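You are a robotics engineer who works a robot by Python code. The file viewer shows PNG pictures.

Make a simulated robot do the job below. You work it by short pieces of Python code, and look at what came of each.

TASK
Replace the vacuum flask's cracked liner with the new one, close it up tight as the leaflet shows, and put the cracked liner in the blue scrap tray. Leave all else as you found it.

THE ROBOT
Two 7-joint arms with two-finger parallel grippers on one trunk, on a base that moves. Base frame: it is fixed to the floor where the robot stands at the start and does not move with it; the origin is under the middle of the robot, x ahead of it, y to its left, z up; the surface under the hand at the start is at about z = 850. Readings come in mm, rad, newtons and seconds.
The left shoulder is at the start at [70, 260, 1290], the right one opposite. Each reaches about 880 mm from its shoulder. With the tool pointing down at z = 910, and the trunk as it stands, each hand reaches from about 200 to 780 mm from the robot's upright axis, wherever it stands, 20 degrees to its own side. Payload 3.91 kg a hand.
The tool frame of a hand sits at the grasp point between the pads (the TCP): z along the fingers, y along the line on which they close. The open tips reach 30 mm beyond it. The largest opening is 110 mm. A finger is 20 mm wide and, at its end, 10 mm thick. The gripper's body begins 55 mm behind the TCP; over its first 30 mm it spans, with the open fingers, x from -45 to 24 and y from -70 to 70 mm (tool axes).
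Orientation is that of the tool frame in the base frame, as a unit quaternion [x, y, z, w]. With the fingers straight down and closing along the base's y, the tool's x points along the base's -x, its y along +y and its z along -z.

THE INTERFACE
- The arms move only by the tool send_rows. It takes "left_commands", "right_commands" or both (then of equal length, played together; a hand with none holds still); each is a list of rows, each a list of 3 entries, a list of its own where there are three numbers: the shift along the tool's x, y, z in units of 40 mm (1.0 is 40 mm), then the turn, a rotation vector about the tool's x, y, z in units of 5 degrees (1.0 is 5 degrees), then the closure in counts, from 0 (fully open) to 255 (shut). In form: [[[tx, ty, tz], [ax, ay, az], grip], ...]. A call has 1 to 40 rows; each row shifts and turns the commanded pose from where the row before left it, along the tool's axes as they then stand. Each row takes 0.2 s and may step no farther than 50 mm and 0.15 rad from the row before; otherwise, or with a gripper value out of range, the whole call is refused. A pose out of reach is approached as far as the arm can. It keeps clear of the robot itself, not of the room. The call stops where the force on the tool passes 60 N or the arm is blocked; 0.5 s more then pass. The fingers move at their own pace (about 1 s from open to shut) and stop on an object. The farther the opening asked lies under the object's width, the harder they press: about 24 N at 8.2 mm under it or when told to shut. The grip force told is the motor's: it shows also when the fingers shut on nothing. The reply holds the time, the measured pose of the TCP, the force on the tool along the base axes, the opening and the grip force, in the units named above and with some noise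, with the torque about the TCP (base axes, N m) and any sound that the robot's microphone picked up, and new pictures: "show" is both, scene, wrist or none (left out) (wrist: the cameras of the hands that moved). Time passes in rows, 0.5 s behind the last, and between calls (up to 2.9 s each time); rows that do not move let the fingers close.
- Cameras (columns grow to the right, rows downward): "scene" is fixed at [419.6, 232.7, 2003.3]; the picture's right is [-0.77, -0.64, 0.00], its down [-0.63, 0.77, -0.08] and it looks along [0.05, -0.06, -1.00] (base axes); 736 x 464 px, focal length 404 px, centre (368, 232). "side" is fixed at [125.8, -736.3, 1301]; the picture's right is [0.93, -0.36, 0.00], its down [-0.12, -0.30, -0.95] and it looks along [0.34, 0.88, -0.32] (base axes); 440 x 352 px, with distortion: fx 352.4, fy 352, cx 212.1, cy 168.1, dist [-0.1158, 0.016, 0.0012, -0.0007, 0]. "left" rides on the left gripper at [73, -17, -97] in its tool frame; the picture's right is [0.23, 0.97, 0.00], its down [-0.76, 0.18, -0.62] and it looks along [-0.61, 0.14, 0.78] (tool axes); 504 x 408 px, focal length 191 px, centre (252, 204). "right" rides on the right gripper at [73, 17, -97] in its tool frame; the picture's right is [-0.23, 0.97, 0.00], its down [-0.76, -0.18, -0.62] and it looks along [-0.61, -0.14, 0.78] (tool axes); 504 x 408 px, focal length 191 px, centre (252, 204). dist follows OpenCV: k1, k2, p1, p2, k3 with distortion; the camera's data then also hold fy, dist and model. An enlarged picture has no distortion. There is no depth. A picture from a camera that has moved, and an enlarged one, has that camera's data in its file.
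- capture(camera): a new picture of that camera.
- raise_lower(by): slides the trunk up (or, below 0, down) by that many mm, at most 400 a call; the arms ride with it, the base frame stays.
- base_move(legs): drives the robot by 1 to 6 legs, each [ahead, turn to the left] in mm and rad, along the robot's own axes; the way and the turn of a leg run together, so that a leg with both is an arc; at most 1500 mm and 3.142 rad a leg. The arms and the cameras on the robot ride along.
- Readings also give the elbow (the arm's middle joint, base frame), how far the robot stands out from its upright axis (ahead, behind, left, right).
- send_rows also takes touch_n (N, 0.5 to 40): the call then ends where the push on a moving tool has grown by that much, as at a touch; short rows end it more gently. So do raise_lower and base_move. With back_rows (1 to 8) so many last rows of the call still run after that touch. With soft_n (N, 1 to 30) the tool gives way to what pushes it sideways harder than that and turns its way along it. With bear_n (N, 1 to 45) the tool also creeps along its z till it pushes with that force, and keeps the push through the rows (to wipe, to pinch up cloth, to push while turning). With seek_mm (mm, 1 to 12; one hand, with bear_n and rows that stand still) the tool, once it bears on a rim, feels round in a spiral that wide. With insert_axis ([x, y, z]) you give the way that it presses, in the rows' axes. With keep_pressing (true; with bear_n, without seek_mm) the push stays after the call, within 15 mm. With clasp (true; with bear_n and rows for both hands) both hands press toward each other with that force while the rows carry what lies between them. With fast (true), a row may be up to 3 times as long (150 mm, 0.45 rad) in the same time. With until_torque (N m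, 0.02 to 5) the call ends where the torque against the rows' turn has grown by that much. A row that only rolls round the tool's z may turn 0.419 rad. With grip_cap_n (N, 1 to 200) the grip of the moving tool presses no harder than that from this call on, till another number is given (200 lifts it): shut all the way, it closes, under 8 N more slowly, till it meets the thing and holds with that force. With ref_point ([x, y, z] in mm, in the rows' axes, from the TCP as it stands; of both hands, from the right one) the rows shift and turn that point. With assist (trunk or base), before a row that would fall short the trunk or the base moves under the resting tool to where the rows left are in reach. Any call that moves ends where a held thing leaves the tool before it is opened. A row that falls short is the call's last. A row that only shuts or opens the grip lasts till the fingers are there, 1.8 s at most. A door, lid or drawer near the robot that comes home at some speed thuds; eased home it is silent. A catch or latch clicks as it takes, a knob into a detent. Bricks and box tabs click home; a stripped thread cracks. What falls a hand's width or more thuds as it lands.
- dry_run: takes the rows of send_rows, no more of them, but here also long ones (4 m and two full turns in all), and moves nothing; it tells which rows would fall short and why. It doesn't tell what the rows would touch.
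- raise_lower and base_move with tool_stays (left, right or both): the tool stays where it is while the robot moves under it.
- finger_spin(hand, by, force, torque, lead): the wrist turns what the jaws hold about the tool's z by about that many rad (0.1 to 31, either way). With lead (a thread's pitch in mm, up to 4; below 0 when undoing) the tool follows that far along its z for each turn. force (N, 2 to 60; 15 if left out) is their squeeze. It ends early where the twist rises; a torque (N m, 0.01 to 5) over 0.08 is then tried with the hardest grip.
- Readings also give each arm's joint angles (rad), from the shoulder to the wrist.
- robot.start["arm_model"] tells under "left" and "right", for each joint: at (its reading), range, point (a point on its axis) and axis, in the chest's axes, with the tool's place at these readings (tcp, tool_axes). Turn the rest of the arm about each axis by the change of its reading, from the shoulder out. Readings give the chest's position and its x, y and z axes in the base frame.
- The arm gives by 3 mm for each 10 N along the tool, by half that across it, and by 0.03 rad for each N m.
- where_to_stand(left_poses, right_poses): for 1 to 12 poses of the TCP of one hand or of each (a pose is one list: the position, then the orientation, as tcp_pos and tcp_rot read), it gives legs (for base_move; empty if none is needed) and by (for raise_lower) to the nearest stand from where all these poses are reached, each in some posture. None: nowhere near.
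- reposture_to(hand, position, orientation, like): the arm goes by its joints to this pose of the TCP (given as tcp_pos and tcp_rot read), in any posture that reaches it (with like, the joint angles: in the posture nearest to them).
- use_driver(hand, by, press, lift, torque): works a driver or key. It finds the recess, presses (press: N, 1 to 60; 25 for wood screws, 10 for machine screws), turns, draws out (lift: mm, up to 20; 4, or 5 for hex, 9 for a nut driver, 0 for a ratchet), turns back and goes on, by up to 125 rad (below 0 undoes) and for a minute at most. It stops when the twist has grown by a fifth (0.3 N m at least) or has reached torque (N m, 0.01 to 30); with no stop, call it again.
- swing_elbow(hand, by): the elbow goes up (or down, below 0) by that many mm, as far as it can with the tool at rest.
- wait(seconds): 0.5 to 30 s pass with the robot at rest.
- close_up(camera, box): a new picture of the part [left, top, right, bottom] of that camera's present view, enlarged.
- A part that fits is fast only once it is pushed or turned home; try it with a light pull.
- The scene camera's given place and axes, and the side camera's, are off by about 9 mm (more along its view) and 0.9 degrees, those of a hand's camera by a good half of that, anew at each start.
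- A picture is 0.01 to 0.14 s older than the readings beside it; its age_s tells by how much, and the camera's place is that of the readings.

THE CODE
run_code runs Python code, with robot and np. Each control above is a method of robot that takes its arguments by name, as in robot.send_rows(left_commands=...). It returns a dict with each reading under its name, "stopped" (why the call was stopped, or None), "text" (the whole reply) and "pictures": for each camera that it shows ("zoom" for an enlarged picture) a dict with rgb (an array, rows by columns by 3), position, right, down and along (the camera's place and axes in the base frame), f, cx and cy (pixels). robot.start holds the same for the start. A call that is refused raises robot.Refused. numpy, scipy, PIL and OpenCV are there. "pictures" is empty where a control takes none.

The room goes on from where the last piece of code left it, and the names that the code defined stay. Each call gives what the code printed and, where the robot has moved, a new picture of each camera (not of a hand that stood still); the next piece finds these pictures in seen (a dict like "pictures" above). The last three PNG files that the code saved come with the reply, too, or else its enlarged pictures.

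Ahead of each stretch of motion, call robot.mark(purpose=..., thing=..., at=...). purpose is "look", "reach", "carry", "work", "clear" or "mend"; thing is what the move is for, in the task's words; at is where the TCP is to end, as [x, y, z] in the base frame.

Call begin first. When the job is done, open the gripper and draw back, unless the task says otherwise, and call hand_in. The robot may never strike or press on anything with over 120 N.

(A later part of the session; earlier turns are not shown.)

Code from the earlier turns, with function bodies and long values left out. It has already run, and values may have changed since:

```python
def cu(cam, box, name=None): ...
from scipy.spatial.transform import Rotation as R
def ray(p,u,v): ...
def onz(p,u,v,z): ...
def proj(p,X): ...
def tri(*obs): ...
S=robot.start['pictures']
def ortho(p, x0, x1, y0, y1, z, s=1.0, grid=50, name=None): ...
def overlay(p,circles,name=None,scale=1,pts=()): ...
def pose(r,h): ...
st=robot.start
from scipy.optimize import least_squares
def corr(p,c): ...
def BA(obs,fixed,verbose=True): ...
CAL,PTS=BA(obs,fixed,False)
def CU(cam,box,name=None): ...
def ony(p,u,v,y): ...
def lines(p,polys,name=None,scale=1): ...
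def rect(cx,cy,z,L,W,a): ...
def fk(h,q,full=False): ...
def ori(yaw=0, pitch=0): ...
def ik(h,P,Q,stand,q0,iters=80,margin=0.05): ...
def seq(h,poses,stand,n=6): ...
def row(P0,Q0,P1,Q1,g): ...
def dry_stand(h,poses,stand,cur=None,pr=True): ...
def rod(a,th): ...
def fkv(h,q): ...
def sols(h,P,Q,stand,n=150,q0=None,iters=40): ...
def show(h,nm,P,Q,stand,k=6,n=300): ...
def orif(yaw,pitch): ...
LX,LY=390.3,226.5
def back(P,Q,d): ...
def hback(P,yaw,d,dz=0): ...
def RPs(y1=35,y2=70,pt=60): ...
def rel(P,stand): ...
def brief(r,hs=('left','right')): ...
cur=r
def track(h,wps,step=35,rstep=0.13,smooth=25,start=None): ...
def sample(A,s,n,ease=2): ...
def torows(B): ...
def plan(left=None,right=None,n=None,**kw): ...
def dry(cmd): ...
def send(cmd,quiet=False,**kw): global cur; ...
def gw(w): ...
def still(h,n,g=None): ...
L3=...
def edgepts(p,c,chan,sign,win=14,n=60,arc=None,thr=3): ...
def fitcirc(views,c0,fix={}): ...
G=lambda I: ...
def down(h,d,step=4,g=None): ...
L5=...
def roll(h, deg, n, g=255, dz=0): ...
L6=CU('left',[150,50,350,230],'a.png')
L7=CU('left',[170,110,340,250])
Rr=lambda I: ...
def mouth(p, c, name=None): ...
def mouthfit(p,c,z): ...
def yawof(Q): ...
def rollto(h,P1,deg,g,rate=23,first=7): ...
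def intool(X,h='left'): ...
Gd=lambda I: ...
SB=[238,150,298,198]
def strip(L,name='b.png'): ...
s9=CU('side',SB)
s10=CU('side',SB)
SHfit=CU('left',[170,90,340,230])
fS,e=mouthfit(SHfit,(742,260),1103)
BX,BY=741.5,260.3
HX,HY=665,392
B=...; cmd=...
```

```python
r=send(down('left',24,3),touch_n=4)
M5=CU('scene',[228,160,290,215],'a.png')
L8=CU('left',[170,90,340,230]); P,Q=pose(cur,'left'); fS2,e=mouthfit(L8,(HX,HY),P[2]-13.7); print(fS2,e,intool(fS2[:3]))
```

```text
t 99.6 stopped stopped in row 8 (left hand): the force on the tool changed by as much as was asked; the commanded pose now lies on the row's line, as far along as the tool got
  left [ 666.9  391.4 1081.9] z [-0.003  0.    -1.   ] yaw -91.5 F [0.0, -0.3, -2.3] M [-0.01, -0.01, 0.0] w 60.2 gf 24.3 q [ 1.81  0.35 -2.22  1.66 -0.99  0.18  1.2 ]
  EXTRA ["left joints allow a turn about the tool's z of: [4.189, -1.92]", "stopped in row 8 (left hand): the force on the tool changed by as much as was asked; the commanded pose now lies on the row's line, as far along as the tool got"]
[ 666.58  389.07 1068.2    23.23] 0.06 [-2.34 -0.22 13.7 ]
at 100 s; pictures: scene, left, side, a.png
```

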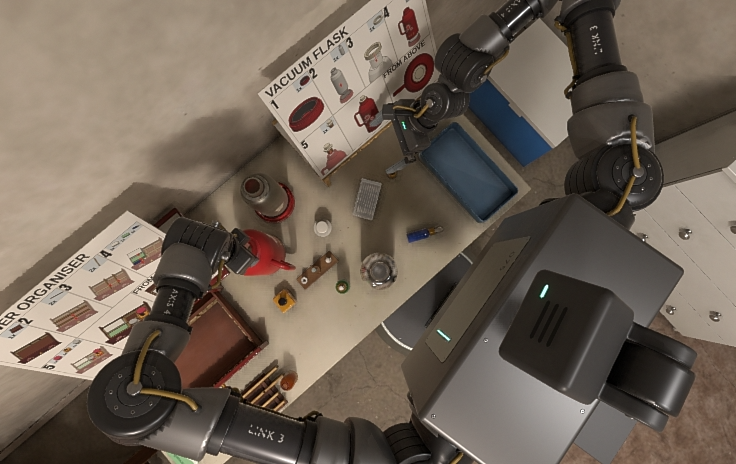

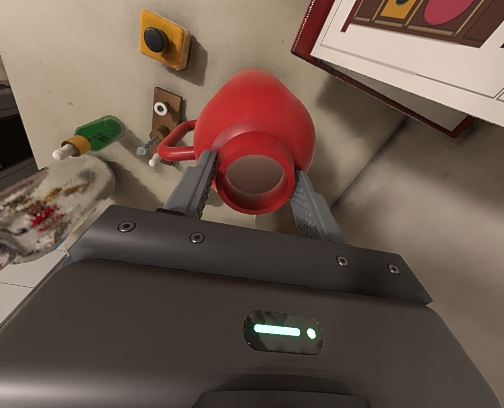

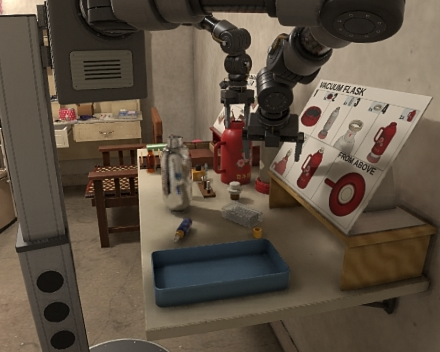

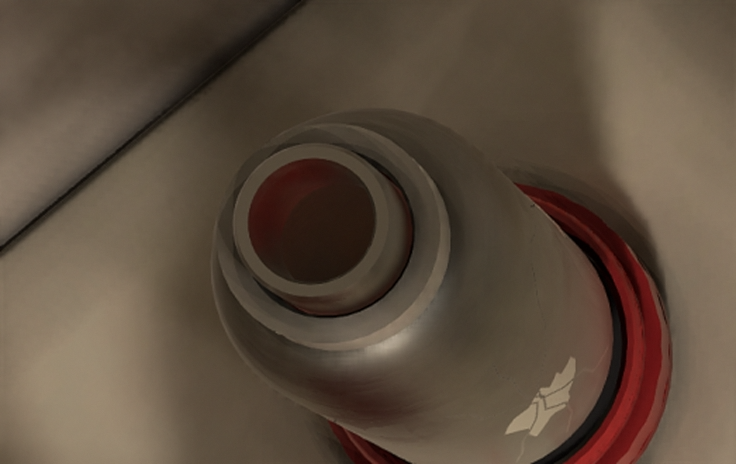

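```python
NOM={'left':np.array([73,-17,-97.]),'right':np.array([73,17,-97.])}
AX={}
for h in('left','right'):
    P,Q=pose(st,h); p_=S[h]; AX[h]=R.from_matrix(Q.inv().as_matrix()@np.c_[p_['right'],p_['down'],p_['along']]).as_matrix()
    print(h,AX[h].T.round(3))
# exact mount: camera looks at the TCP, x=right perpendicular to tool z
for h in AX:
    al=-NOM[h]/np.linalg.norm(NOM[h]); print(h,al.round(3))
def tcam(p,h,c=None):
    q=dict(p); q['position']=NOM[h]; q['right'],q['down'],q['along']=AX[h].T
    return corr(q,TC[h] if c is None else c)
FO={'left':[(Fleft,165/2,305/2,10,-55.05),(Fleft,164/2,432/2,-10,-55.05),(Fleft,884/2,467/2,10,55.05),(Fleft,831/2,567/2,-10,55.05),
 (L3,257/1.8,406/1.8,10,-31.55),(L3,722/1.8,513/1.8,10,31.55),(L3,676/1.8,623/1.8,-10,31.55),
 (L5,176/1.8,332/1.8,10,-41.9),(L5,793/1.8,472/1.8,10,41.9),(L5,740/1.8,580/1.8,-10,41.9),
 (L7,198/1.8,210/1.8,10,-38),(L7,721/1.8,329/1.8,10,38),(L7,670/1.8,427/1.8,-10,38)],
 'right':[(Fright,130/2,456/2,10,-55.1),(Fright,178/2,545/2,-10,-55.1),(Fright,865/2,293/2,10,55.1),(Fright,863/2,415/2,-10,55.1)]}
TC={}
for h in FO:
    def res(c):
        r=list((c[:3]-CAL[h][:3])/np.radians(0.15))+list(c[3:6]/4)+[c[6]/0.7]
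        for p,u,v,x,y in FO[h]: r+=list((proj(tcam(p,h,c[:6]),[x,y+np.sign(y)*c[6],30])[0]-[u,v])/1.0)
        return np.array(r)
    s=least_squares(res,np.r_[CAL[h],0],loss='soft_l1'); TC[h]=s.x[:6]
    print(h,np.degrees(s.x[:3]).round(2),s.x[3:].round(2),'rms',np.sqrt(np.mean(s.fun[7:]**2)).round(2))
def tfit(p,h,c,chan,sign,fix,wins=(14,7,4),arc=None,thr=3):
    q=tcam(p,h); c=np.array(c,float)
    for w in wins:
        E=edgepts(q,c,chan,sign,win=w,arc=arc,thr=thr); c,e=fitcirc([(q,E,1)],c,fix)
    return c,e
print('mouth in grip',tfit(SHfit,'left',(0,0,13.7,23),Rr,1,{3:23}),tfit(L8,'left',(0,0,13.7,23),Rr,1,{3:23}))
print('first grip',tfit(L6,'left',(0,0,10,23),Rr,1,{3:23}))
```

```text
left [[ 0.229  0.973 -0.   ]
 [-0.761  0.179 -0.624]
 [-0.607  0.143  0.781]]
right [[-0.228  0.974  0.002]
 [-0.761 -0.177 -0.624]
 [-0.607 -0.144  0.781]]
left [-0.596  0.139  0.791]
right [-0.596 -0.139  0.791]
left [ 0.17  0.12 -0.3 ] [-2.61  4.68 -6.09  1.27] rms 1.07
right [-0.04  0.06  0.67] [-4.23 -2.51 -1.62  0.44] rms 1.5
mouth in grip (array([ 1.6 , -0.51,  9.04, 23.  ]), np.float64(0.02)) (array([ 1.26, -0.43,  9.41, 23.  ]), np.float64(0.05))
first grip (array([ 2.78, -0.41,  7.78, 23.  ]), np.float64(0.09))
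at 100 s; pictures: none, as the robot has not moved
```

```python
for h in FO:
    def res(c):
        r=list((c[:3]-CAL[h][:3])/np.radians(0.15))+list(c[3:6]/4)+[c[6]/0.1]
        for p,u,v,x,y in FO[h]: r+=list((proj(tcam(p,h,c[:6]),[x,y+np.sign(y)*c[6],30])[0]-[u,v])/1.0)
        return np.array(r)
    s=least_squares(res,np.r_[CAL[h],0],loss='soft_l1'); TC[h]=s.x[:6]
    print(h,np.degrees(s.x[:3]).round(2),s.x[3:].round(2),'rms',np.sqrt(np.mean(s.fun[7:]**2)).round(2))
print('mouth in grip',tfit(L8,'left',(0,0,13.7,23),Rr,1,{3:23}),tfit(L8,'left',(0,0,13.7,23),Rr,1,{2:13.7}))
SH_SET=pose(cur,'left'); SH_IMG=L8
print('old neck top',[onz(M5,311,220,z).round(1) for z in (1078,1083)],'ring',[onz(M5,331,234,z).round(1) for z in (1058,1063)])
robot.mark(purpose='clear',thing="the flask's shell",at=[HX,HY,1140])
r=send(still('left',1,gw(80)),quiet=True)
robot.mark(purpose='reach',thing='seal ring on the cracked liner',at=[BX,BY,1086])
cmd,B=plan(left=[([HX,HY,1140],ori(-92),gw(80)),([BX,BY,1150],ori(-92),gw(82)),([BX,BY,1125],ori(-92),gw(82))],step=28,smooth=10)
if dry(cmd):
    r=send(cmd)
    N1=CU('left',[170,90,340,230],'a.png')
```

```text
left [ 0.16  0.09 -0.24] [-2.47  3.86 -2.34  0.13] rms 1.43
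right [-0.04  0.06  0.68] [-4.23 -2.67 -0.57  0.01] rms 1.61
mouth in grip (array([-0.4 ,  0.03, 12.8 , 23.  ]), np.float64(0.06)) (array([-0.97,  0.17, 13.7 , 23.18]), np.float64(0.06))
old neck top [array([ 744.4,  259.3, 1078. ]), array([ 742.6,  259.1, 1083. ])] ring [array([ 744.5,  259.3, 1058. ]), array([ 742.8,  259.1, 1063. ])]
dry 10 rows: every row is in reach
t 102.8 stopped None
  left [ 739.5  260.9 1125.4] z [-0.006  0.    -1.   ] yaw -92.6 F [0.4, 0.4, 0.4] M [0.0, 0.0, -0.02] w 81.3 gf 0.1 q [ 1.8  -0.04 -2.2   1.15 -1.06  0.46  1.13]
  EXTRA ["left joints allow a turn about the tool's z of: [4.363, -2.094]"]
at 103 s; pictures: scene, left, side, a.png
```

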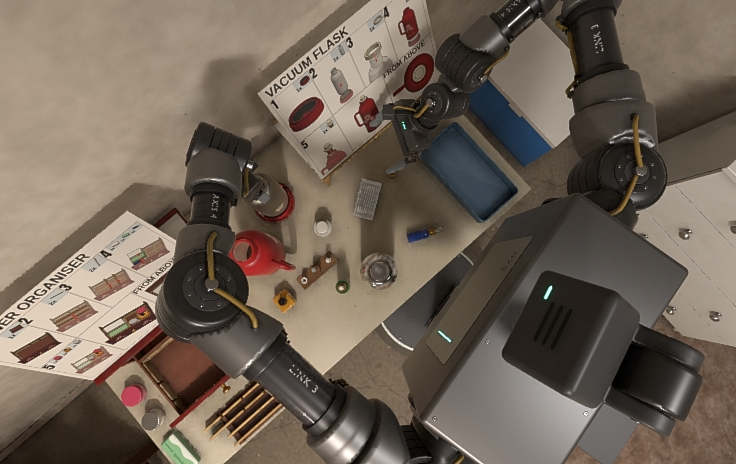

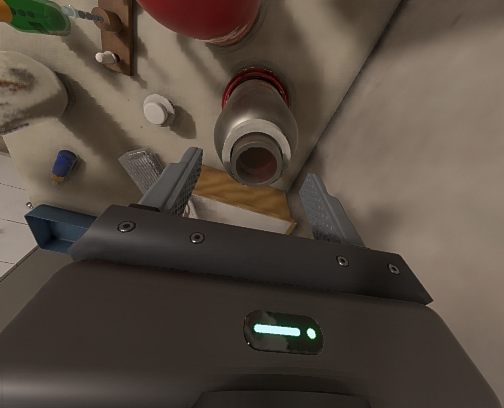

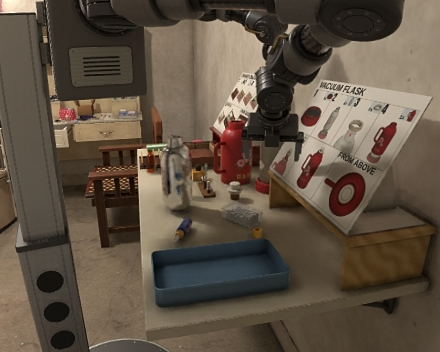

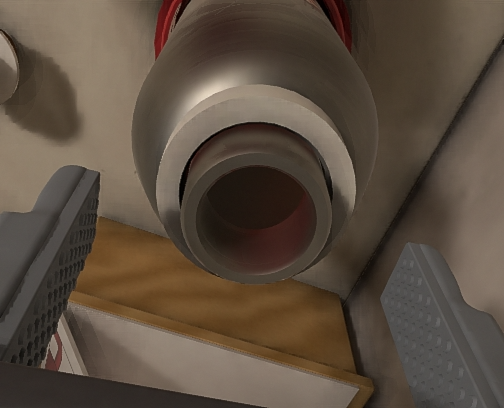

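```python
N2=CU('left',[205,115,305,196])
def wcam(p,h,PQ):
    q=tcam(p,h); P,Q=PQ; o=dict(q); o['position']=P+Q.apply(q['position'])
    for k in('right','down','along'): o[k]=Q.apply(q[k])
    return o
PQ=pose(cur,'left'); Nw=wcam(N2,'left',PQ)
Lm=lambda I:I.mean(2)
def wfit(q,c,chan,sign,fix,wins=(10,6,4),arc=None,thr=1.0):
    c=np.array(c,float)
    for w in wins:
        E=edgepts(q,c,chan,sign,win=w,arc=arc,thr=thr); c,e=fitcirc([(q,E,1)],c,fix)
    return c,e,E
X=onz(Nw,256,222*1.0,1081); 
c1,e1,E1=wfit(wcam(N1,'left',PQ),(*onz(wcam(N1,'left',PQ),256,213,1081)[:2],1081,17.5),Gd,+1,{2:1081}); print('inner',c1,e1)
c2,e2,E2=wfit(M5,(743.3,259.2,1081,17.5),Gd,+1,{2:1081}); print('inner scene',c2,e2)
print('both',fitcirc([(wcam(N1,'left',PQ),E1,1),(M5,E2,1)],c1))
overlay(Nw,[(c1[0],c1[1],1081,c1[3]),(c1[0],c1[1],1081,22),(c1[0],c1[1],1063,31),(c1[0],c1[1],1063,23.3),(c1[0],c1[1],1055,31)],'a.png',2)
overlay(M5,[(c2[0],c2[1],1081,c2[3]),(c2[0],c2[1],1081,22),(c2[0],c2[1],1063,31),(c2[0],c2[1],1063,23.3),(c2[0],c2[1],1055,31)],'b.png',1.5);
```

```text
inner [ 739.67  260.87 1081.     18.82] 0.18
inner scene [ 743.07  259.25 1081.     17.57] 0.03
both (array([ 739.97,  260.9 , 1080.86,   18.83]), np.float64(0.96))
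at 103 s; pictures: a.png, b.png
```

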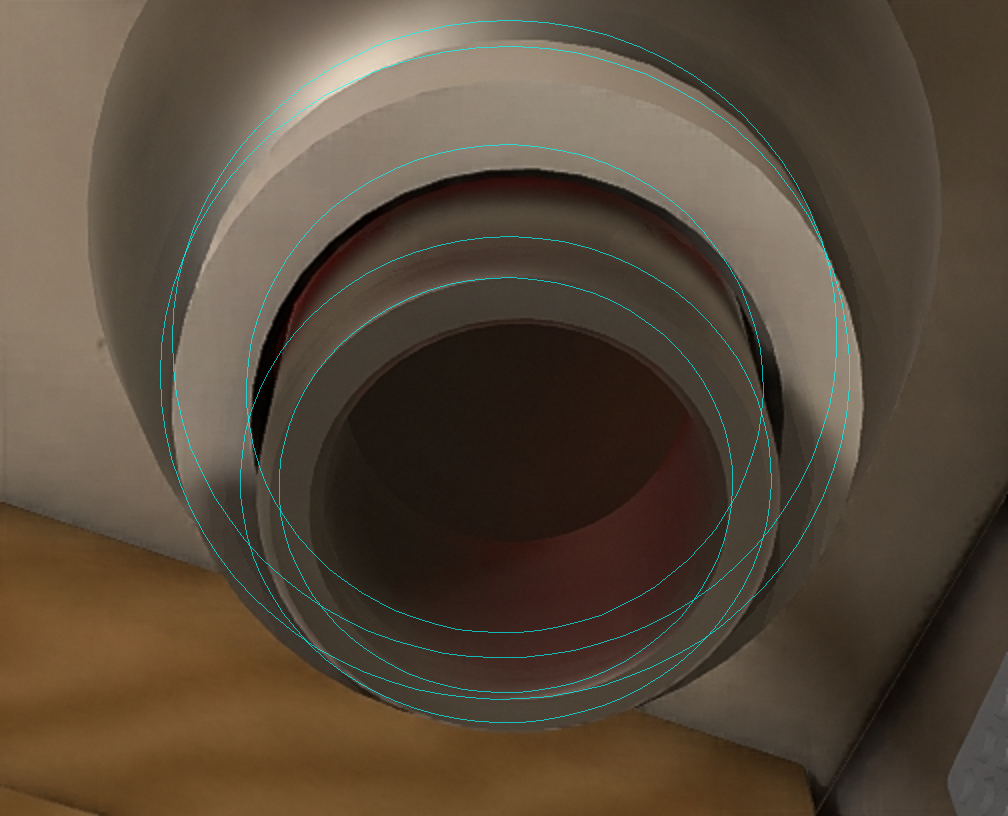

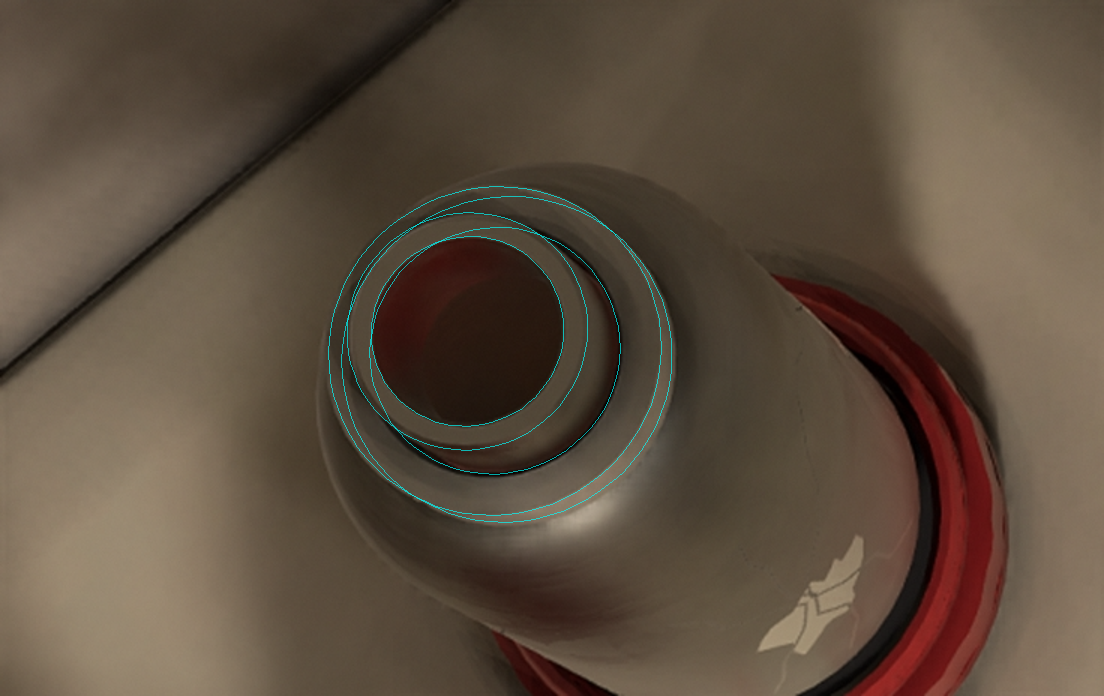

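```python
def ptfit(q,pts,c0,fix,s=2): return fitcirc([(q,(np.array(pts,float)+.5)/s-.5,0.1)],c0,fix)[0]
ci=ptfit(Nw,[(310,515),(728,520),(520,319),(520,695)],(741,258,1081,17.5),{2:1081}); 
ci,e,Ei=wfit(Nw,ci,Gd,+1,{2:1081},wins=(4,3)); print('neck inner',ci,e)
print('r fixed',fitcirc([(Nw,Ei,1)],ci,{3:17.55}))
co=ptfit(Nw,[(258,510),(780,515),(520,277),(520,730)],(741,258,1081,22),{2:1081}); print('neck outer',co)
for z in (1060,1063,1066):
    print(z,'ring outer',ptfit(Nw,[(172,415),(863,410),(520,78),(247,205),(789,200)],(741,258,z,31),{2:z}),'inner',ptfit(Nw,[(252,410),(783,415),(520,169),(330,240),(700,228)],(741,258,z,23),{2:z}))
print('ring low edge',[onz(Nw,260,19.3,z).round(1) for z in (1052,1055,1058)])
print(intool(ci[:3]))
```

```text
neck inner [ 741.    259.28 1081.     17.45] 0.06
r fixed (array([ 741.09,  258.88, 1080.2 ,   17.55]), np.float64(0.06))
neck outer [ 741.14  259.19 1081.     21.32]
1060 ring outer [ 741.66  256.92 1060.     31.96] inner [ 741.69  257.14 1060.     24.65]
1063 ring outer [ 741.35  258.28 1063.     31.39] inner [ 741.38  258.49 1063.     24.21]
1066 ring outer [ 741.04  259.64 1066.     30.81] inner [ 741.06  259.85 1066.     23.76]
ring low edge [array([ 735.4,  289.3, 1052. ]), array([ 735.2,  290.1, 1055. ]), array([ 735. ,  290.8, 1058. ])]
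[-1.54  1.82 44.39]
at 103 s; pictures: none, as the robot has not moved
```

```python
P,Q=pose(cur,'left')
OLD_NECK=ci.copy(); OLD_IMG=N2
cmd,B=plan(left=[([741.1,259.1,1112],ori(-92),gw(78)),([741.1,259.1,1086.5],ori(-92),gw(74))],step=12,smooth=3)
r=send(cmd)
r=send(still('left',2,255),grip_cap_n=14)
RING_P,RING_Q=pose(cur,'left')
N3=CU('left',[200,130,310,220],'a.png')
robot.mark(purpose='carry',thing='seal ring',at=[640,400,1230])
cmd=down('left',-12,4); cmd['left_commands']+=still('left',3)['left_commands']
r=send(cmd)
N4=CU('left',[200,130,310,220],'b.png')
```

```text
t 104.5 stopped None
  left [ 740.9  257.9 1085.5] z [ 0.003 -0.    -1.   ] yaw -91.9 F [0.4, 0.2, -0.8] M [-0.02, 0.03, -0.01] w 75.1 gf 0.0 q [ 1.72 -0.05 -2.22  1.11 -1.03  0.41  1.13]
  EXTRA ["left joints allow a turn about the tool's z of: [4.363, -2.094]"]
t 105.8 stopped None
  left [ 739.2  257.9 1086.6] z [ 0.001  0.001 -1.   ] yaw -92.1 F [-0.3, 0.6, -0.6] M [-0.01, 0.03, 0.03] w 60.8 gf 14.5 q [ 1.72 -0.05 -2.22  1.11 -1.03  0.41  1.13]
  EXTRA ["left joints allow a turn about the tool's z of: [4.363, -2.094]"]
t 107.1 stopped None
  left [ 740.   257.5 1098.5] z [ 0.003 -0.    -1.   ] yaw -92.1 F [-0.4, 0.3, -0.7] M [0.0, -0.02, 0.0] w 60.8 gf 14.1 q [ 1.74 -0.05 -2.2   1.12 -1.05  0.42  1.14]
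  EXTRA ["left joints allow a turn about the tool's z of: [4.363, -2.094]"]
at 107 s; pictures: scene, left, side, a.png, b.png
```

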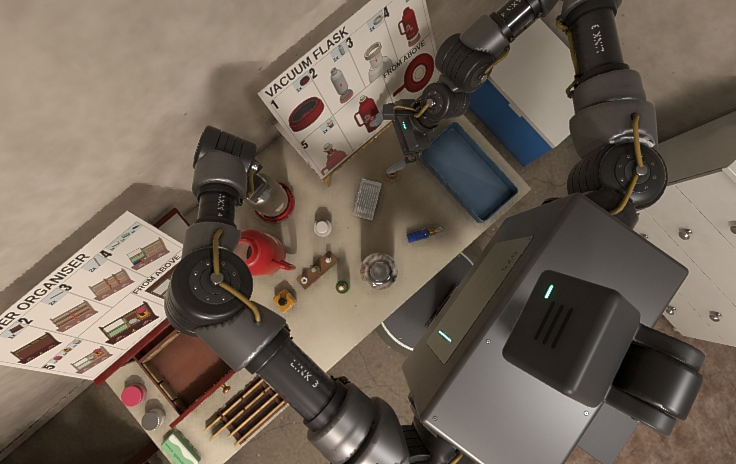

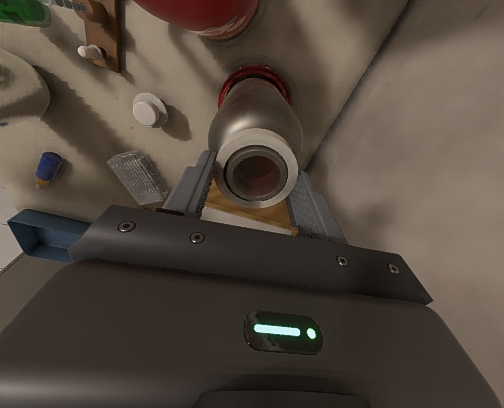

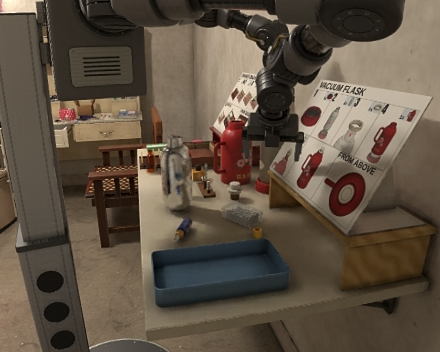

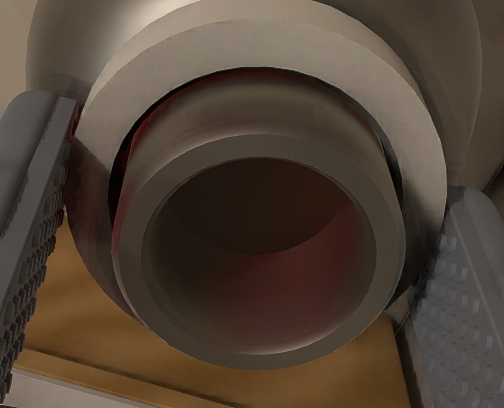

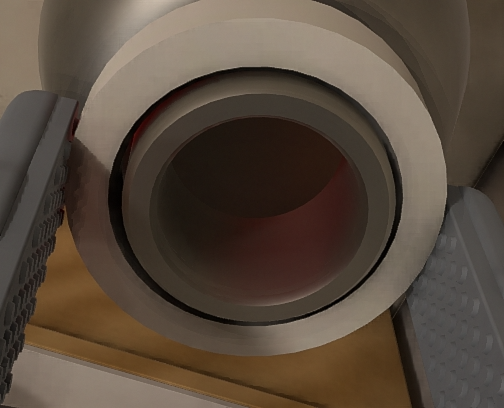

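```python
BX,BY=741.3,259.3
YW,PT,OFF,GZ=23,55,13,1003
def lpose(x,y,z,yaw,pt=None,off=None):
    Q=orif(yaw,PT if pt is None else pt); return (np.array([x,y,z],float)-Q.apply([0,0,OFF if off is None else off]),Q)
def links(h,B,every=3,pr=True):
    s=[*cur['chest position'][:2],np.degrees(cur['robot x, y, heading'][2]),cur['chest position'][2]]
    q=np.array(cur[h+'_joint angles']); out=[]
    for i,b in enumerate(B):
        q,e,pts=ik(h,b[:3],R.from_quat(b[3:7]),s,q,margin=0.02); out.append(pts)
        if pr and (i%every==0 or i==len(B)-1): print(i,b[:3].round(),'e%.0f'%e,q.round(2),'el',pts[3].round(),'j5',pts[4].round(),'j6',pts[5].round())
    return out
Pg,Qg=lpose(BX,BY,GZ,YW)
pre=hback(Pg,YW,62,45)
cmd,B=plan(left=[([741,259,1150],ori(-92)),([690,400,1230],ori(-92)),([650,470,1240],ori(-92))],right=[([570,40,1090],orif(52,40)),([590,170,1085],orif(32,52)),(pre,Qg)],step=26,smooth=14)
dry(cmd); links('right',B['right'])
cmd2,B2_=plan(left=[([741,259,1150],ori(-92)),([690,400,1230],ori(-92)),([650,470,1240],ori(-92))],right=[([570,40,1090],orif(52,40)),([590,170,1085],orif(32,52)),(pre,Qg),(Pg,Qg),(Pg+[0,0,70],Qg)],step=26,smooth=4)
dry(cmd2); links('right',B2_['right'],5);
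```

```text
dry 14 rows: every row is in reach
0 [ 565.  -19. 1081.] e0 [ 1.54  0.94 -2.04  2.31 -0.55 -0.47 -1.49] el [ 472. -373. 1383.] j5 [ 518. -162. 1295.] j6 [ 508. -111. 1236.]
3 [ 569.   30. 1088.] e0 [ 1.5   0.81 -2.01  2.34 -0.52 -0.66 -1.34] el [ 505. -337. 1372.] j5 [ 516. -118. 1290.] j6 [ 497.  -66. 1235.]
6 [ 580.  103. 1088.] e0 [ 1.44  0.54 -2.    2.31 -0.52 -1.01 -1.06] el [ 555. -251. 1349.] j5 [ 511.  -34. 1272.] j6 [ 478.   12. 1220.]
9 [ 598.  174. 1082.] e0 [ 1.44  0.2  -1.98  2.15 -0.94 -1.23 -0.4 ] el [ 586. -124. 1342.] j5 [ 503.   82. 1268.] j6 [ 470.   96. 1199.]
12 [ 655.  217. 1062.] e0 [ 1.43  0.09 -2.02  1.87 -0.74 -1.18 -0.52] el [ 586.  -84. 1338.] j5 [ 541.  125. 1241.] j6 [ 515.  152. 1173.]
14 [ 674.  231. 1055.] e0 [ 1.42  0.05 -2.03  1.77 -0.69 -1.15 -0.54] el [ 585.  -68. 1335.] j5 [ 553.  140. 1233.] j6 [ 531.  170. 1165.]
dry 19 rows: every row is in reach
0 [ 565.  -19. 1081.] e0 [ 1.54  0.94 -2.04  2.31 -0.55 -0.47 -1.49] el [ 472. -373. 1383.] j5 [ 518. -162. 1295.] j6 [ 508. -111. 1236.]
5 [ 577.   84. 1088.] e0 [ 1.45  0.62 -2.    2.32 -0.5  -0.92 -1.15] el [ 542. -278. 1354.] j5 [ 512.  -59. 1277.] j6 [ 483.  -10. 1225.]
10 [ 623.  194. 1073.] e0 [ 1.43  0.15 -2.    2.03 -0.85 -1.21 -0.45] el [ 587. -106. 1340.] j5 [ 520.  102. 1256.] j6 [ 490.  122. 1187.]
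15 [ 722.  251. 1018.] e0 [ 1.43 -0.05 -2.21  1.51 -0.41 -0.97 -0.66] el [ 581.  -36. 1333.] j5 [ 588.  152. 1193.] j6 [ 579.  190. 1127.]
19 [ 731.  255. 1080.] e0 [ 1.51 -0.01 -2.05  1.59 -0.62 -0.95 -0.59] el [ 587.  -48. 1367.] j5 [ 596.  159. 1258.] j6 [ 588.  194. 1189.]
at 107 s; pictures: scene, side
```

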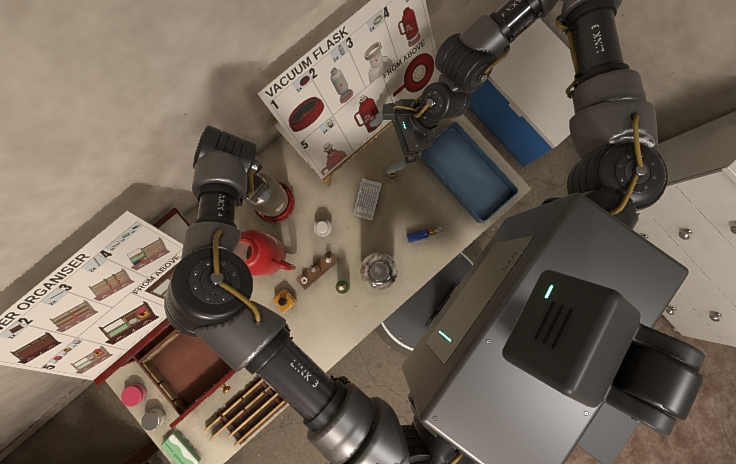

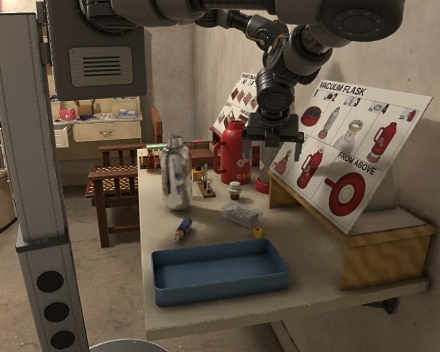

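```python
def boxpts(x,y,z,n=5):
    g=np.array(np.meshgrid(np.linspace(*x,n),np.linspace(*y,max(n,int((y[1]-y[0])/14))),np.linspace(*z,n))).reshape(3,-1).T; return g
def gripper(h,w):
    s=-1 if h=='left' else 1; t=np.linspace(0,2*np.pi,16,endpoint=False)
    f=np.r_[boxpts((-10,10),(w/2,w/2+10),(0,30),3),boxpts((-10,10),(w/2,w/2+14),(-55,0),3)]
    parts={'fing':np.r_[f,f*[1,-1,1]],'body':boxpts((-45,24),(-70,70),(-85,-55)),'hous':boxpts((-45,24),(-50,50),(-115,-85)),
     'cam':boxpts((60,98),(s*17-19,s*17+19),(-138,-97),3),
     'wrist':np.concatenate([np.c_[r*np.cos(t),r*np.sin(t),np.full(16,z)] for z,r in((-125,42),(-150,50),(-170,62),(-190,68),(-215,62))])}
    return parts
def sd_rev(X,cx,cy,prof):
    r=np.hypot(X[:,0]-cx,X[:,1]-cy); z=X[:,2]; zs,rs=np.array(prof,float).T
    zz=np.linspace(zs[0],zs[-1],40); rr=np.interp(zz,zs,rs)
    d=np.hypot(np.maximum(r[:,None]-rr,0),z[:,None]-zz).min(1)
    ins=(z>zs[0])&(z<zs[-1]); return np.where(ins,np.minimum(d,r-np.interp(z,zs,rs)),d)
def sd_box(X,o,axes,ext):
    U=(X-o)@np.array(axes).T; q=np.maximum(-U,U-ext); return np.linalg.norm(np.maximum(q,0),axis=1)+np.minimum(q.max(1),0)
uu=np.array([.986,-.169,0]);vv=np.array([.169,.986,0]);ez=np.array([0,0,1.])
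up=np.array([146,-27,268.]);Lb=np.linalg.norm(up);up/=Lb
LINER=[(0,24),(35,46),(170,46),(186,39),(199,23),(225,22)]
OB={'leaflet':lambda X:sd_box(X,np.array([655,135,966.]),[-vv,up,np.cross(up,-vv)*np.sign(np.cross(up,-vv)[0])],[410,Lb,6]),
'stand':lambda X:sd_box(X,np.array([648,137,850.]),[-vv,uu,ez],[415,215,114]),
'wall':lambda X:-(X-np.array([865,126,0]))@uu,
'table':lambda X:X[:,2]-850,
'organiser':lambda X:sd_box(X,np.array([702,478,850.]),[vv,uu,ez],[400,215,80]),
'orgleaf':lambda X:sd_box(X,np.array([715,476,936.]),[vv,up,np.cross(up,-vv)*np.sign(np.cross(up,-vv)[0])],[410,Lb,6]),
'shell':lambda X:sd_rev(X,666,390.5,[(850,57),(1010,57),(1035,48),(1048,32),(1068,28)]),
'handle':lambda X:sd_box(X,np.array([610,372,895.]),[-uu*[1,-1,1],vv*[-1,1,1],ez],[50,16,110]),
'new':lambda X:sd_rev(X,LX,LY,[(850+z,r) for z,r in LINER]),
'old':lambda X:sd_rev(X,BX,BY,[(856+z,r) for z,r in LINER]),
'base':lambda X:sd_rev(X,BX,BY,[(850,58),(873,58),(873.1,53),(886,53)]),
'stopper':lambda X:sd_rev(X,585,229,[(850,25),(903,25)]),
'pipette':lambda X:sd_rev(X,523,332,[(850,12),(947,6)]),
'dropper':lambda X:sd_rev(X,515,290,[(850,10),(900,8)]),
'green':lambda X:sd_rev(X,437,320,[(850,20),(930,20),(972,7)]),
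'swabs':lambda X:sd_rev(X,540,85,[(850,60),(882,60)])}
def clear(h,B,skip=(),held=None,w=None,lim=45):
    best={}
    for i,b in enumerate(B):
        Q=R.from_quat(b[3:7]); parts=gripper(h,w if w is not None else 110*(1-b[7]/255))
        if held is not None: parts['held']=held
        for pn,pp in parts.items():
            X=b[:3]+Q.apply(pp)
            for on,fn in OB.items():
                if on in skip: continue
                d=fn(X).min()
                if d<best.get((pn,on),(lim,))[0]: best[(pn,on)]=(d,i)
    print('clearances:',', '.join(f'{p}-{o} {d:.0f}@{i}' for (p,o),(d,i) in sorted(best.items(),key=lambda a:a[1][0])))
clear('right',B2_['right']); clear('left',B['left'],w=61)
```

```text
clearances: fing-old 9@15, body-old 21@16, fing-shell 25@15, body-leaflet 26@15, fing-leaflet 31@10
clearances: fing-old 7@0
at 107 s; pictures: none, as the robot has not moved
```

```python
robot.mark(purpose='reach',thing='cracked liner (left hand keeps the seal ring aside)',at=list(map(float,Pg)))
r=send(cmd); print(cur['chest position'])
PQ=pose(cur,'right'); O1=wcam(CU('right',[140,0,380,200]),'right',PQ)
overlay(O1,[(BX,BY,1081,17.5),(BX,BY,1081,22),(BX,BY,1026,46),(BX,BY,891,46),(BX,BY,873,57.7)],'a.png',1.8);
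```

```text
t 110.4 stopped None
  left [ 650.4  471.4 1238.7] z [ 0.003 -0.    -1.   ] yaw -92.1 F [0.0, -0.8, 0.3] M [0.01, 0.02, -0.02] w 60.8 gf 14.4 q [ 2.12  0.57 -2.17  1.78 -1.2   0.38  1.06]
  right [ 673.3  231.5 1054.5] z [ 0.755  0.32  -0.573] yaw -157.0 F [-0.2, 0.2, -0.4] M [0.02, -0.03, -0.01] w 110.2 gf 0.0 q [ 1.38  0.07 -2.01  1.77 -0.64 -1.17 -0.62]
  EXTRA ["left joints allow a turn about the tool's z of: [4.189, -1.92]", "right joints allow a turn about the tool's z of: [4.538, -3.142]"]
[129.9, 159.8, 1409.4]
at 110 s; pictures: scene, right, left, side, a.png
```

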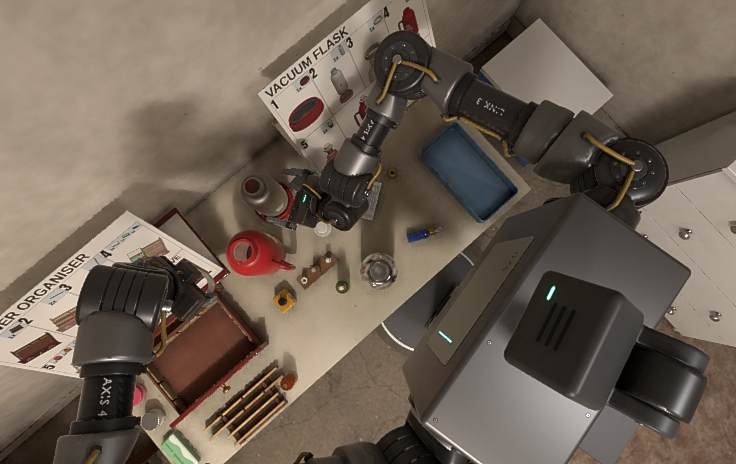

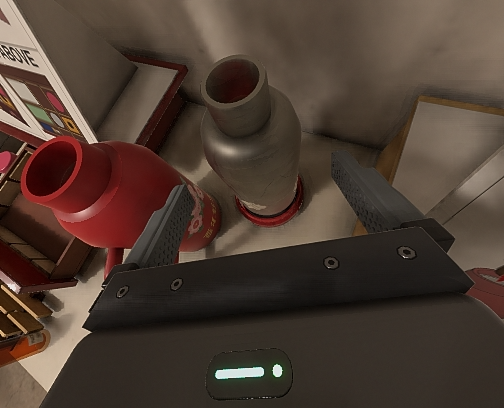

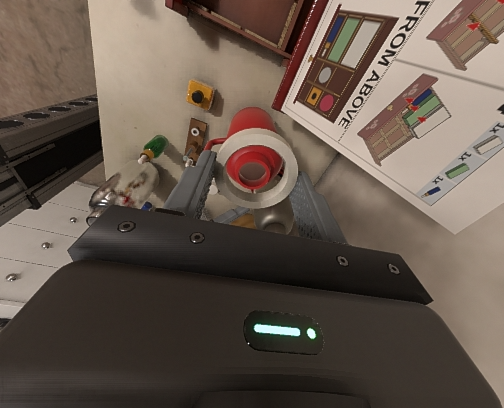

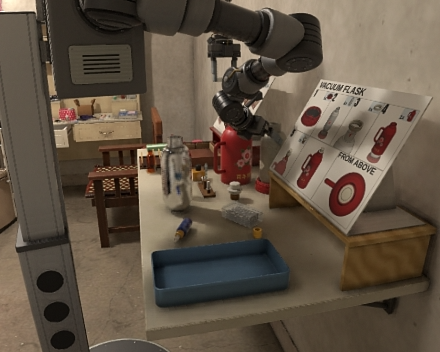

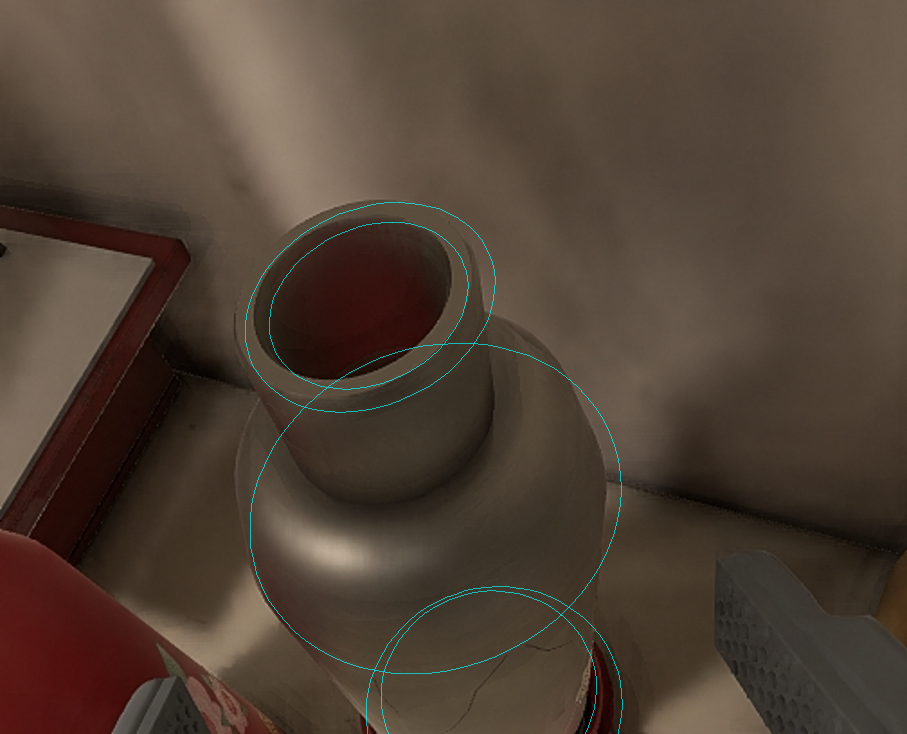

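```python
c=ptfit(O1,[(254,320),(452,275),(385,218),(320,379)],(741,262,1081,17.5),{2:1081},s=1.8); c,e,E=wfit(O1,c,Gd,+1,{2:1081},wins=(4,3)); print(c,e,fitcirc([(O1,E,1)],c,{3:17.5}))
RB=c[:2].copy()
Pg,Qg=lpose(RB[0],RB[1],GZ,YW)
cmd,B=plan(right=[(hback(Pg,YW,40,30),Qg),(Pg,Qg)],step=18,smooth=4)
r=send(cmd)
r=send(still('right',2,255),grip_cap_n=16)
OLD_GRIP=pose(cur,'right')
O2=CU('right',[100,0,400,250],'a.png')
```

```text
[ 742.98  262.86 1081.     17.62] 0.08 (array([ 742.33,  262.48, 1081.61,   17.5 ]), np.float64(0.08))
t 112.3 stopped None
  right [ 734.8  257.8 1010.8] z [ 0.755  0.32  -0.573] yaw -157.0 F [-0.4, 1.1, 0.8] M [-0.02, 0.0, 0.0] w 110.2 gf 0.1 q [ 1.37 -0.05 -2.21  1.42 -0.33 -0.94 -0.75]
  EXTRA ["right joints allow a turn about the tool's z of: [3.84, -2.793]"]
t 114.0 stopped None
  right [ 732.2  259.  1011.4] z [ 0.755  0.32  -0.573] yaw -157.0 F [-0.1, 0.8, 0.7] M [0.0, 0.01, 0.0] w 87.8 gf 14.5 q [ 1.38 -0.05 -2.2   1.42 -0.33 -0.94 -0.75]
  EXTRA ["right joints allow a turn about the tool's z of: [3.84, -2.793]"]
at 114 s; pictures: scene, right, side, a.png
```

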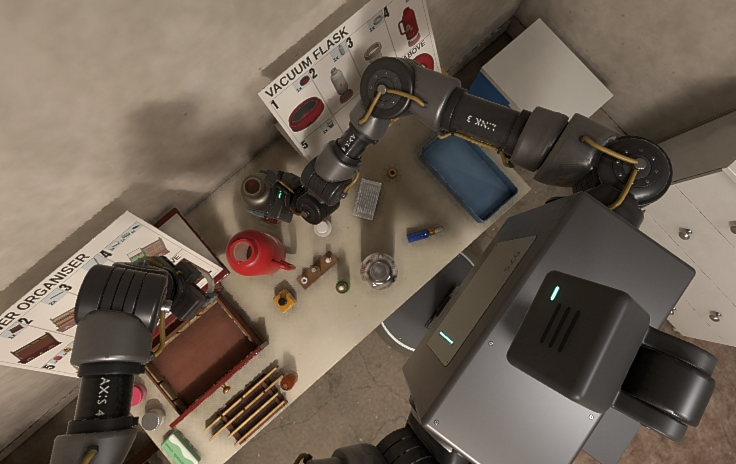

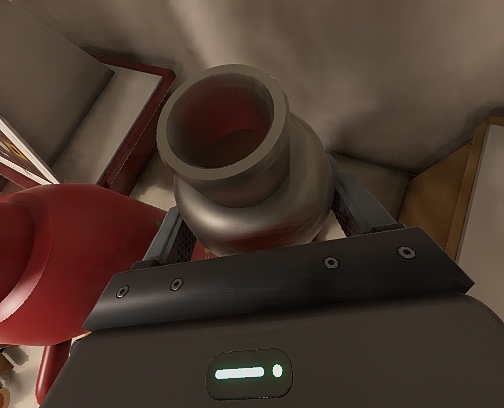

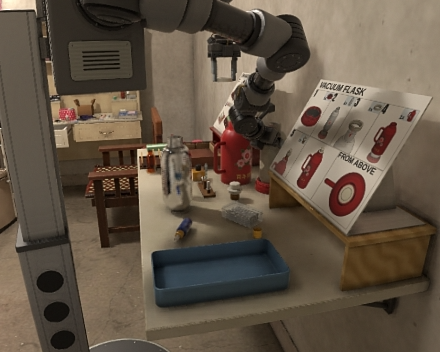

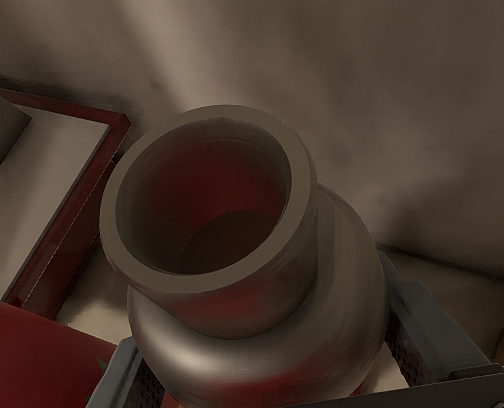

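```python
O2w=wcam(O2,'right',OLD_GRIP)
c=ptfit(O2w,[(117,215),(291,170),(222,118),(180,274)],(741,262,1081,17.5),{2:1081},s=1); c,e,E=wfit(O2w,c,Gd,+1,{2:1081},wins=(4,3)); 
OLDfit=fitcirc([(O2w,E,1)],c,{3:17.5})[0]; OLD_IN=intool(OLDfit[:3],'right'); print(c,OLDfit,OLD_IN)
robot.mark(purpose='carry',thing='cracked liner',at=[404,-156,909])
cmd=down('right',-24,6); cmd['right_commands']+=still('right',3)['right_commands']
r=send(cmd)
t=np.linspace(0,2*np.pi,16,endpoint=False)
ax=OLD_GRIP[1].inv()
held=np.concatenate([OLD_IN+ax.apply(np.c_[r_*np.cos(t),r_*np.sin(t),np.full(16,z-225.)]) for z,r_ in [(0,24),(35,45),(80,45),(125,45),(170,45),(199,23),(225,22)]])
P,Q=pose(cur,'right')
TRC=np.array([364.5,-150.5]); tu=np.array([np.cos(np.radians(-8.5)),np.sin(np.radians(-8.5))])
Qt=orif(-8.5,PT-90)
Pt=np.r_[TRC+tu*112.5,898]-Qt.apply(OLD_IN); print('tray tcp',Pt)
wps=[([P[0],P[1],1085],Q),([600,190,1095],orif(26,52)),([545,60,1075],orif(18,28)),([480,-100,1020],orif(0,-12)),(Pt+[0,0,75],Qt),(Pt+[0,0,22],Qt)]
cmd,B=plan(right=wps,step=30,rstep=0.11,smooth=16)
dry(cmd); links('right',B['right']); clear('right',B['right'],skip=('old',),held=held,w=88)
```

```text
[ 741.61  263.87 1081.     17.95] [ 740.71  263.11 1082.19   17.5 ] [ 63.44  -0.42 -32.81]
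t 115.5 stopped None
  right [ 733.   257.3 1033.4] z [ 0.754  0.32  -0.574] yaw -157.0 F [0.1, 0.5, -2.8] M [0.01, 0.02, 0.0] w 87.8 gf 14.4 q [ 1.4  -0.02 -2.14  1.48 -0.4  -0.95 -0.74]
  EXTRA ["right joints allow a turn about the tool's z of: [4.014, -2.793]"]
tray tcp [ 405.69367974 -157.08110126  907.51131055]
dry 26 rows: every row is in reach
0 [ 733.  257. 1033.] e0 [ 1.4  -0.03 -2.14  1.47 -0.41 -0.95 -0.74] el [ 580.  -41. 1336.] j5 [ 597.  153. 1207.] j6 [ 590.  196. 1143.]
3 [ 719.  250. 1085.] e0 [ 1.45  0.03 -2.    1.63 -0.63 -1.   -0.65] el [ 587.  -62. 1359.] j5 [ 589.  151. 1261.] j6 [ 577.  189. 1194.]
6 [ 641.  211. 1092.] e0 [ 1.36  0.11 -1.84  1.94 -1.07 -1.2  -0.37] el [ 583.  -92. 1330.] j5 [ 531.  131. 1277.] j6 [ 504.  146. 1206.]
9 [ 583.  150. 1089.] e0 [ 1.56 -0.02 -2.09  2.19 -1.44 -1.05  0.42] el [ 589.  -44. 1396.] j5 [ 466.  127. 1295.] j6 [ 461.   96. 1224.]
12 [ 550.   71. 1076.] e0 [ 1.58  0.16 -2.07  2.34 -1.39 -0.83  0.38] el [ 592. -113. 1403.] j5 [ 472.   66. 1313.] j6 [ 460.   40. 1241.]
15 [ 521.    0. 1054.] e0 [ 1.55  0.43 -2.03  2.35 -1.25 -0.57  0.16] el [ 575. -211. 1393.] j5 [ 503.   -3. 1313.] j6 [ 480.  -13. 1239.]
18 [ 493.  -67. 1031.] e0 [ 1.51  0.64 -2.04  2.26 -1.18 -0.28 -0.03] el [ 541. -286. 1384.] j5 [ 533.  -70. 1294.] j6 [ 506.  -70. 1221.]
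21 [ 451. -122. 1006.] e0 [ 1.45  0.79 -2.08  2.13 -1.15 -0.02 -0.18] el [ 508. -332. 1366.] j5 [ 548. -130. 1255.] j6 [ 519. -127. 1183.]
24 [ 406. -157.  959.] e0 [ 1.31  0.83 -2.14  1.94 -1.1   0.16 -0.34] el [ 487. -346. 1330.] j5 [ 548. -174. 1184.] j6 [ 514. -173. 1114.]
26 [ 406. -157.  930.] e0 [ 1.25  0.8  -2.16  1.85 -1.06  0.15 -0.38] el [ 489. -337. 1311.] j5 [ 549. -174. 1154.] j6 [ 513. -173. 1085.]
clearances: held-base -31@0, held-stand 25@8, held-table 25@26, held-leaflet 30@7, body-leaflet 33@0, held-stopper 35@8, cam-stand 37@26, fing-shell 37@0, held-swabs 40@13, cam-leaflet 42@26
at 116 s; pictures: scene, right, side
```

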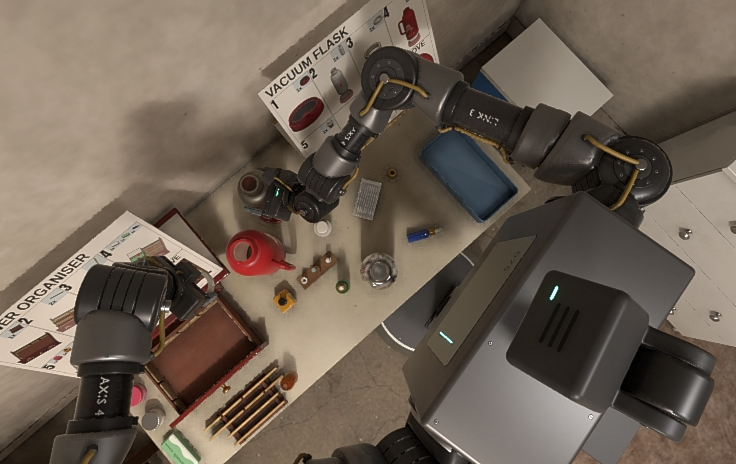

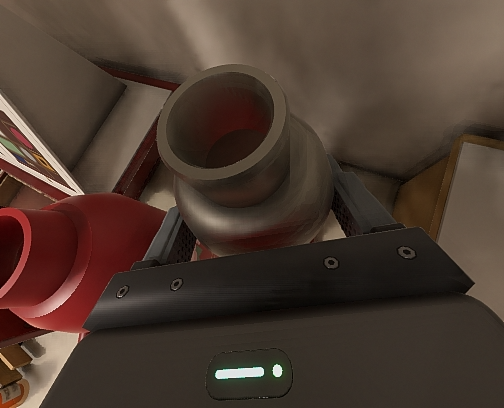

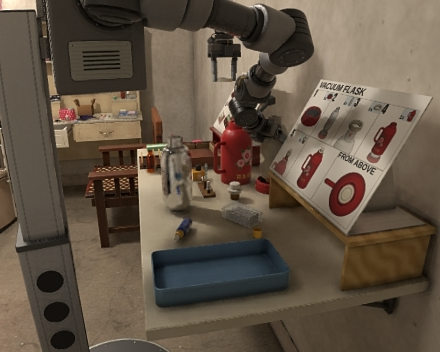

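```python
s13=CU('side',SB,'b.png')
r=send(cmd,grip_cap_n=21); print(cur['chest position'])
T5=CU('scene',[400,110,560,250],'a.png'); s14=CU('side',[135,190,335,330],'c.png')
```

```text
t 121.1 stopped None
  right [ 405.7 -158.4  931. ] z [-0.564  0.086 -0.822] yaw 171.2 F [-0.4, 0.2, -2.5] M [-0.03, -0.1, -0.01] w 87.7 gf 19.1 q [ 1.27  0.8  -2.18  1.86 -1.03  0.15 -0.38]
  EXTRA ["right joints allow a turn about the tool's z of: [3.491, -2.618]"]
[128.9, 159.8, 1417.3]
at 121 s; pictures: scene, right, side, b.png, a.png, c.png
```

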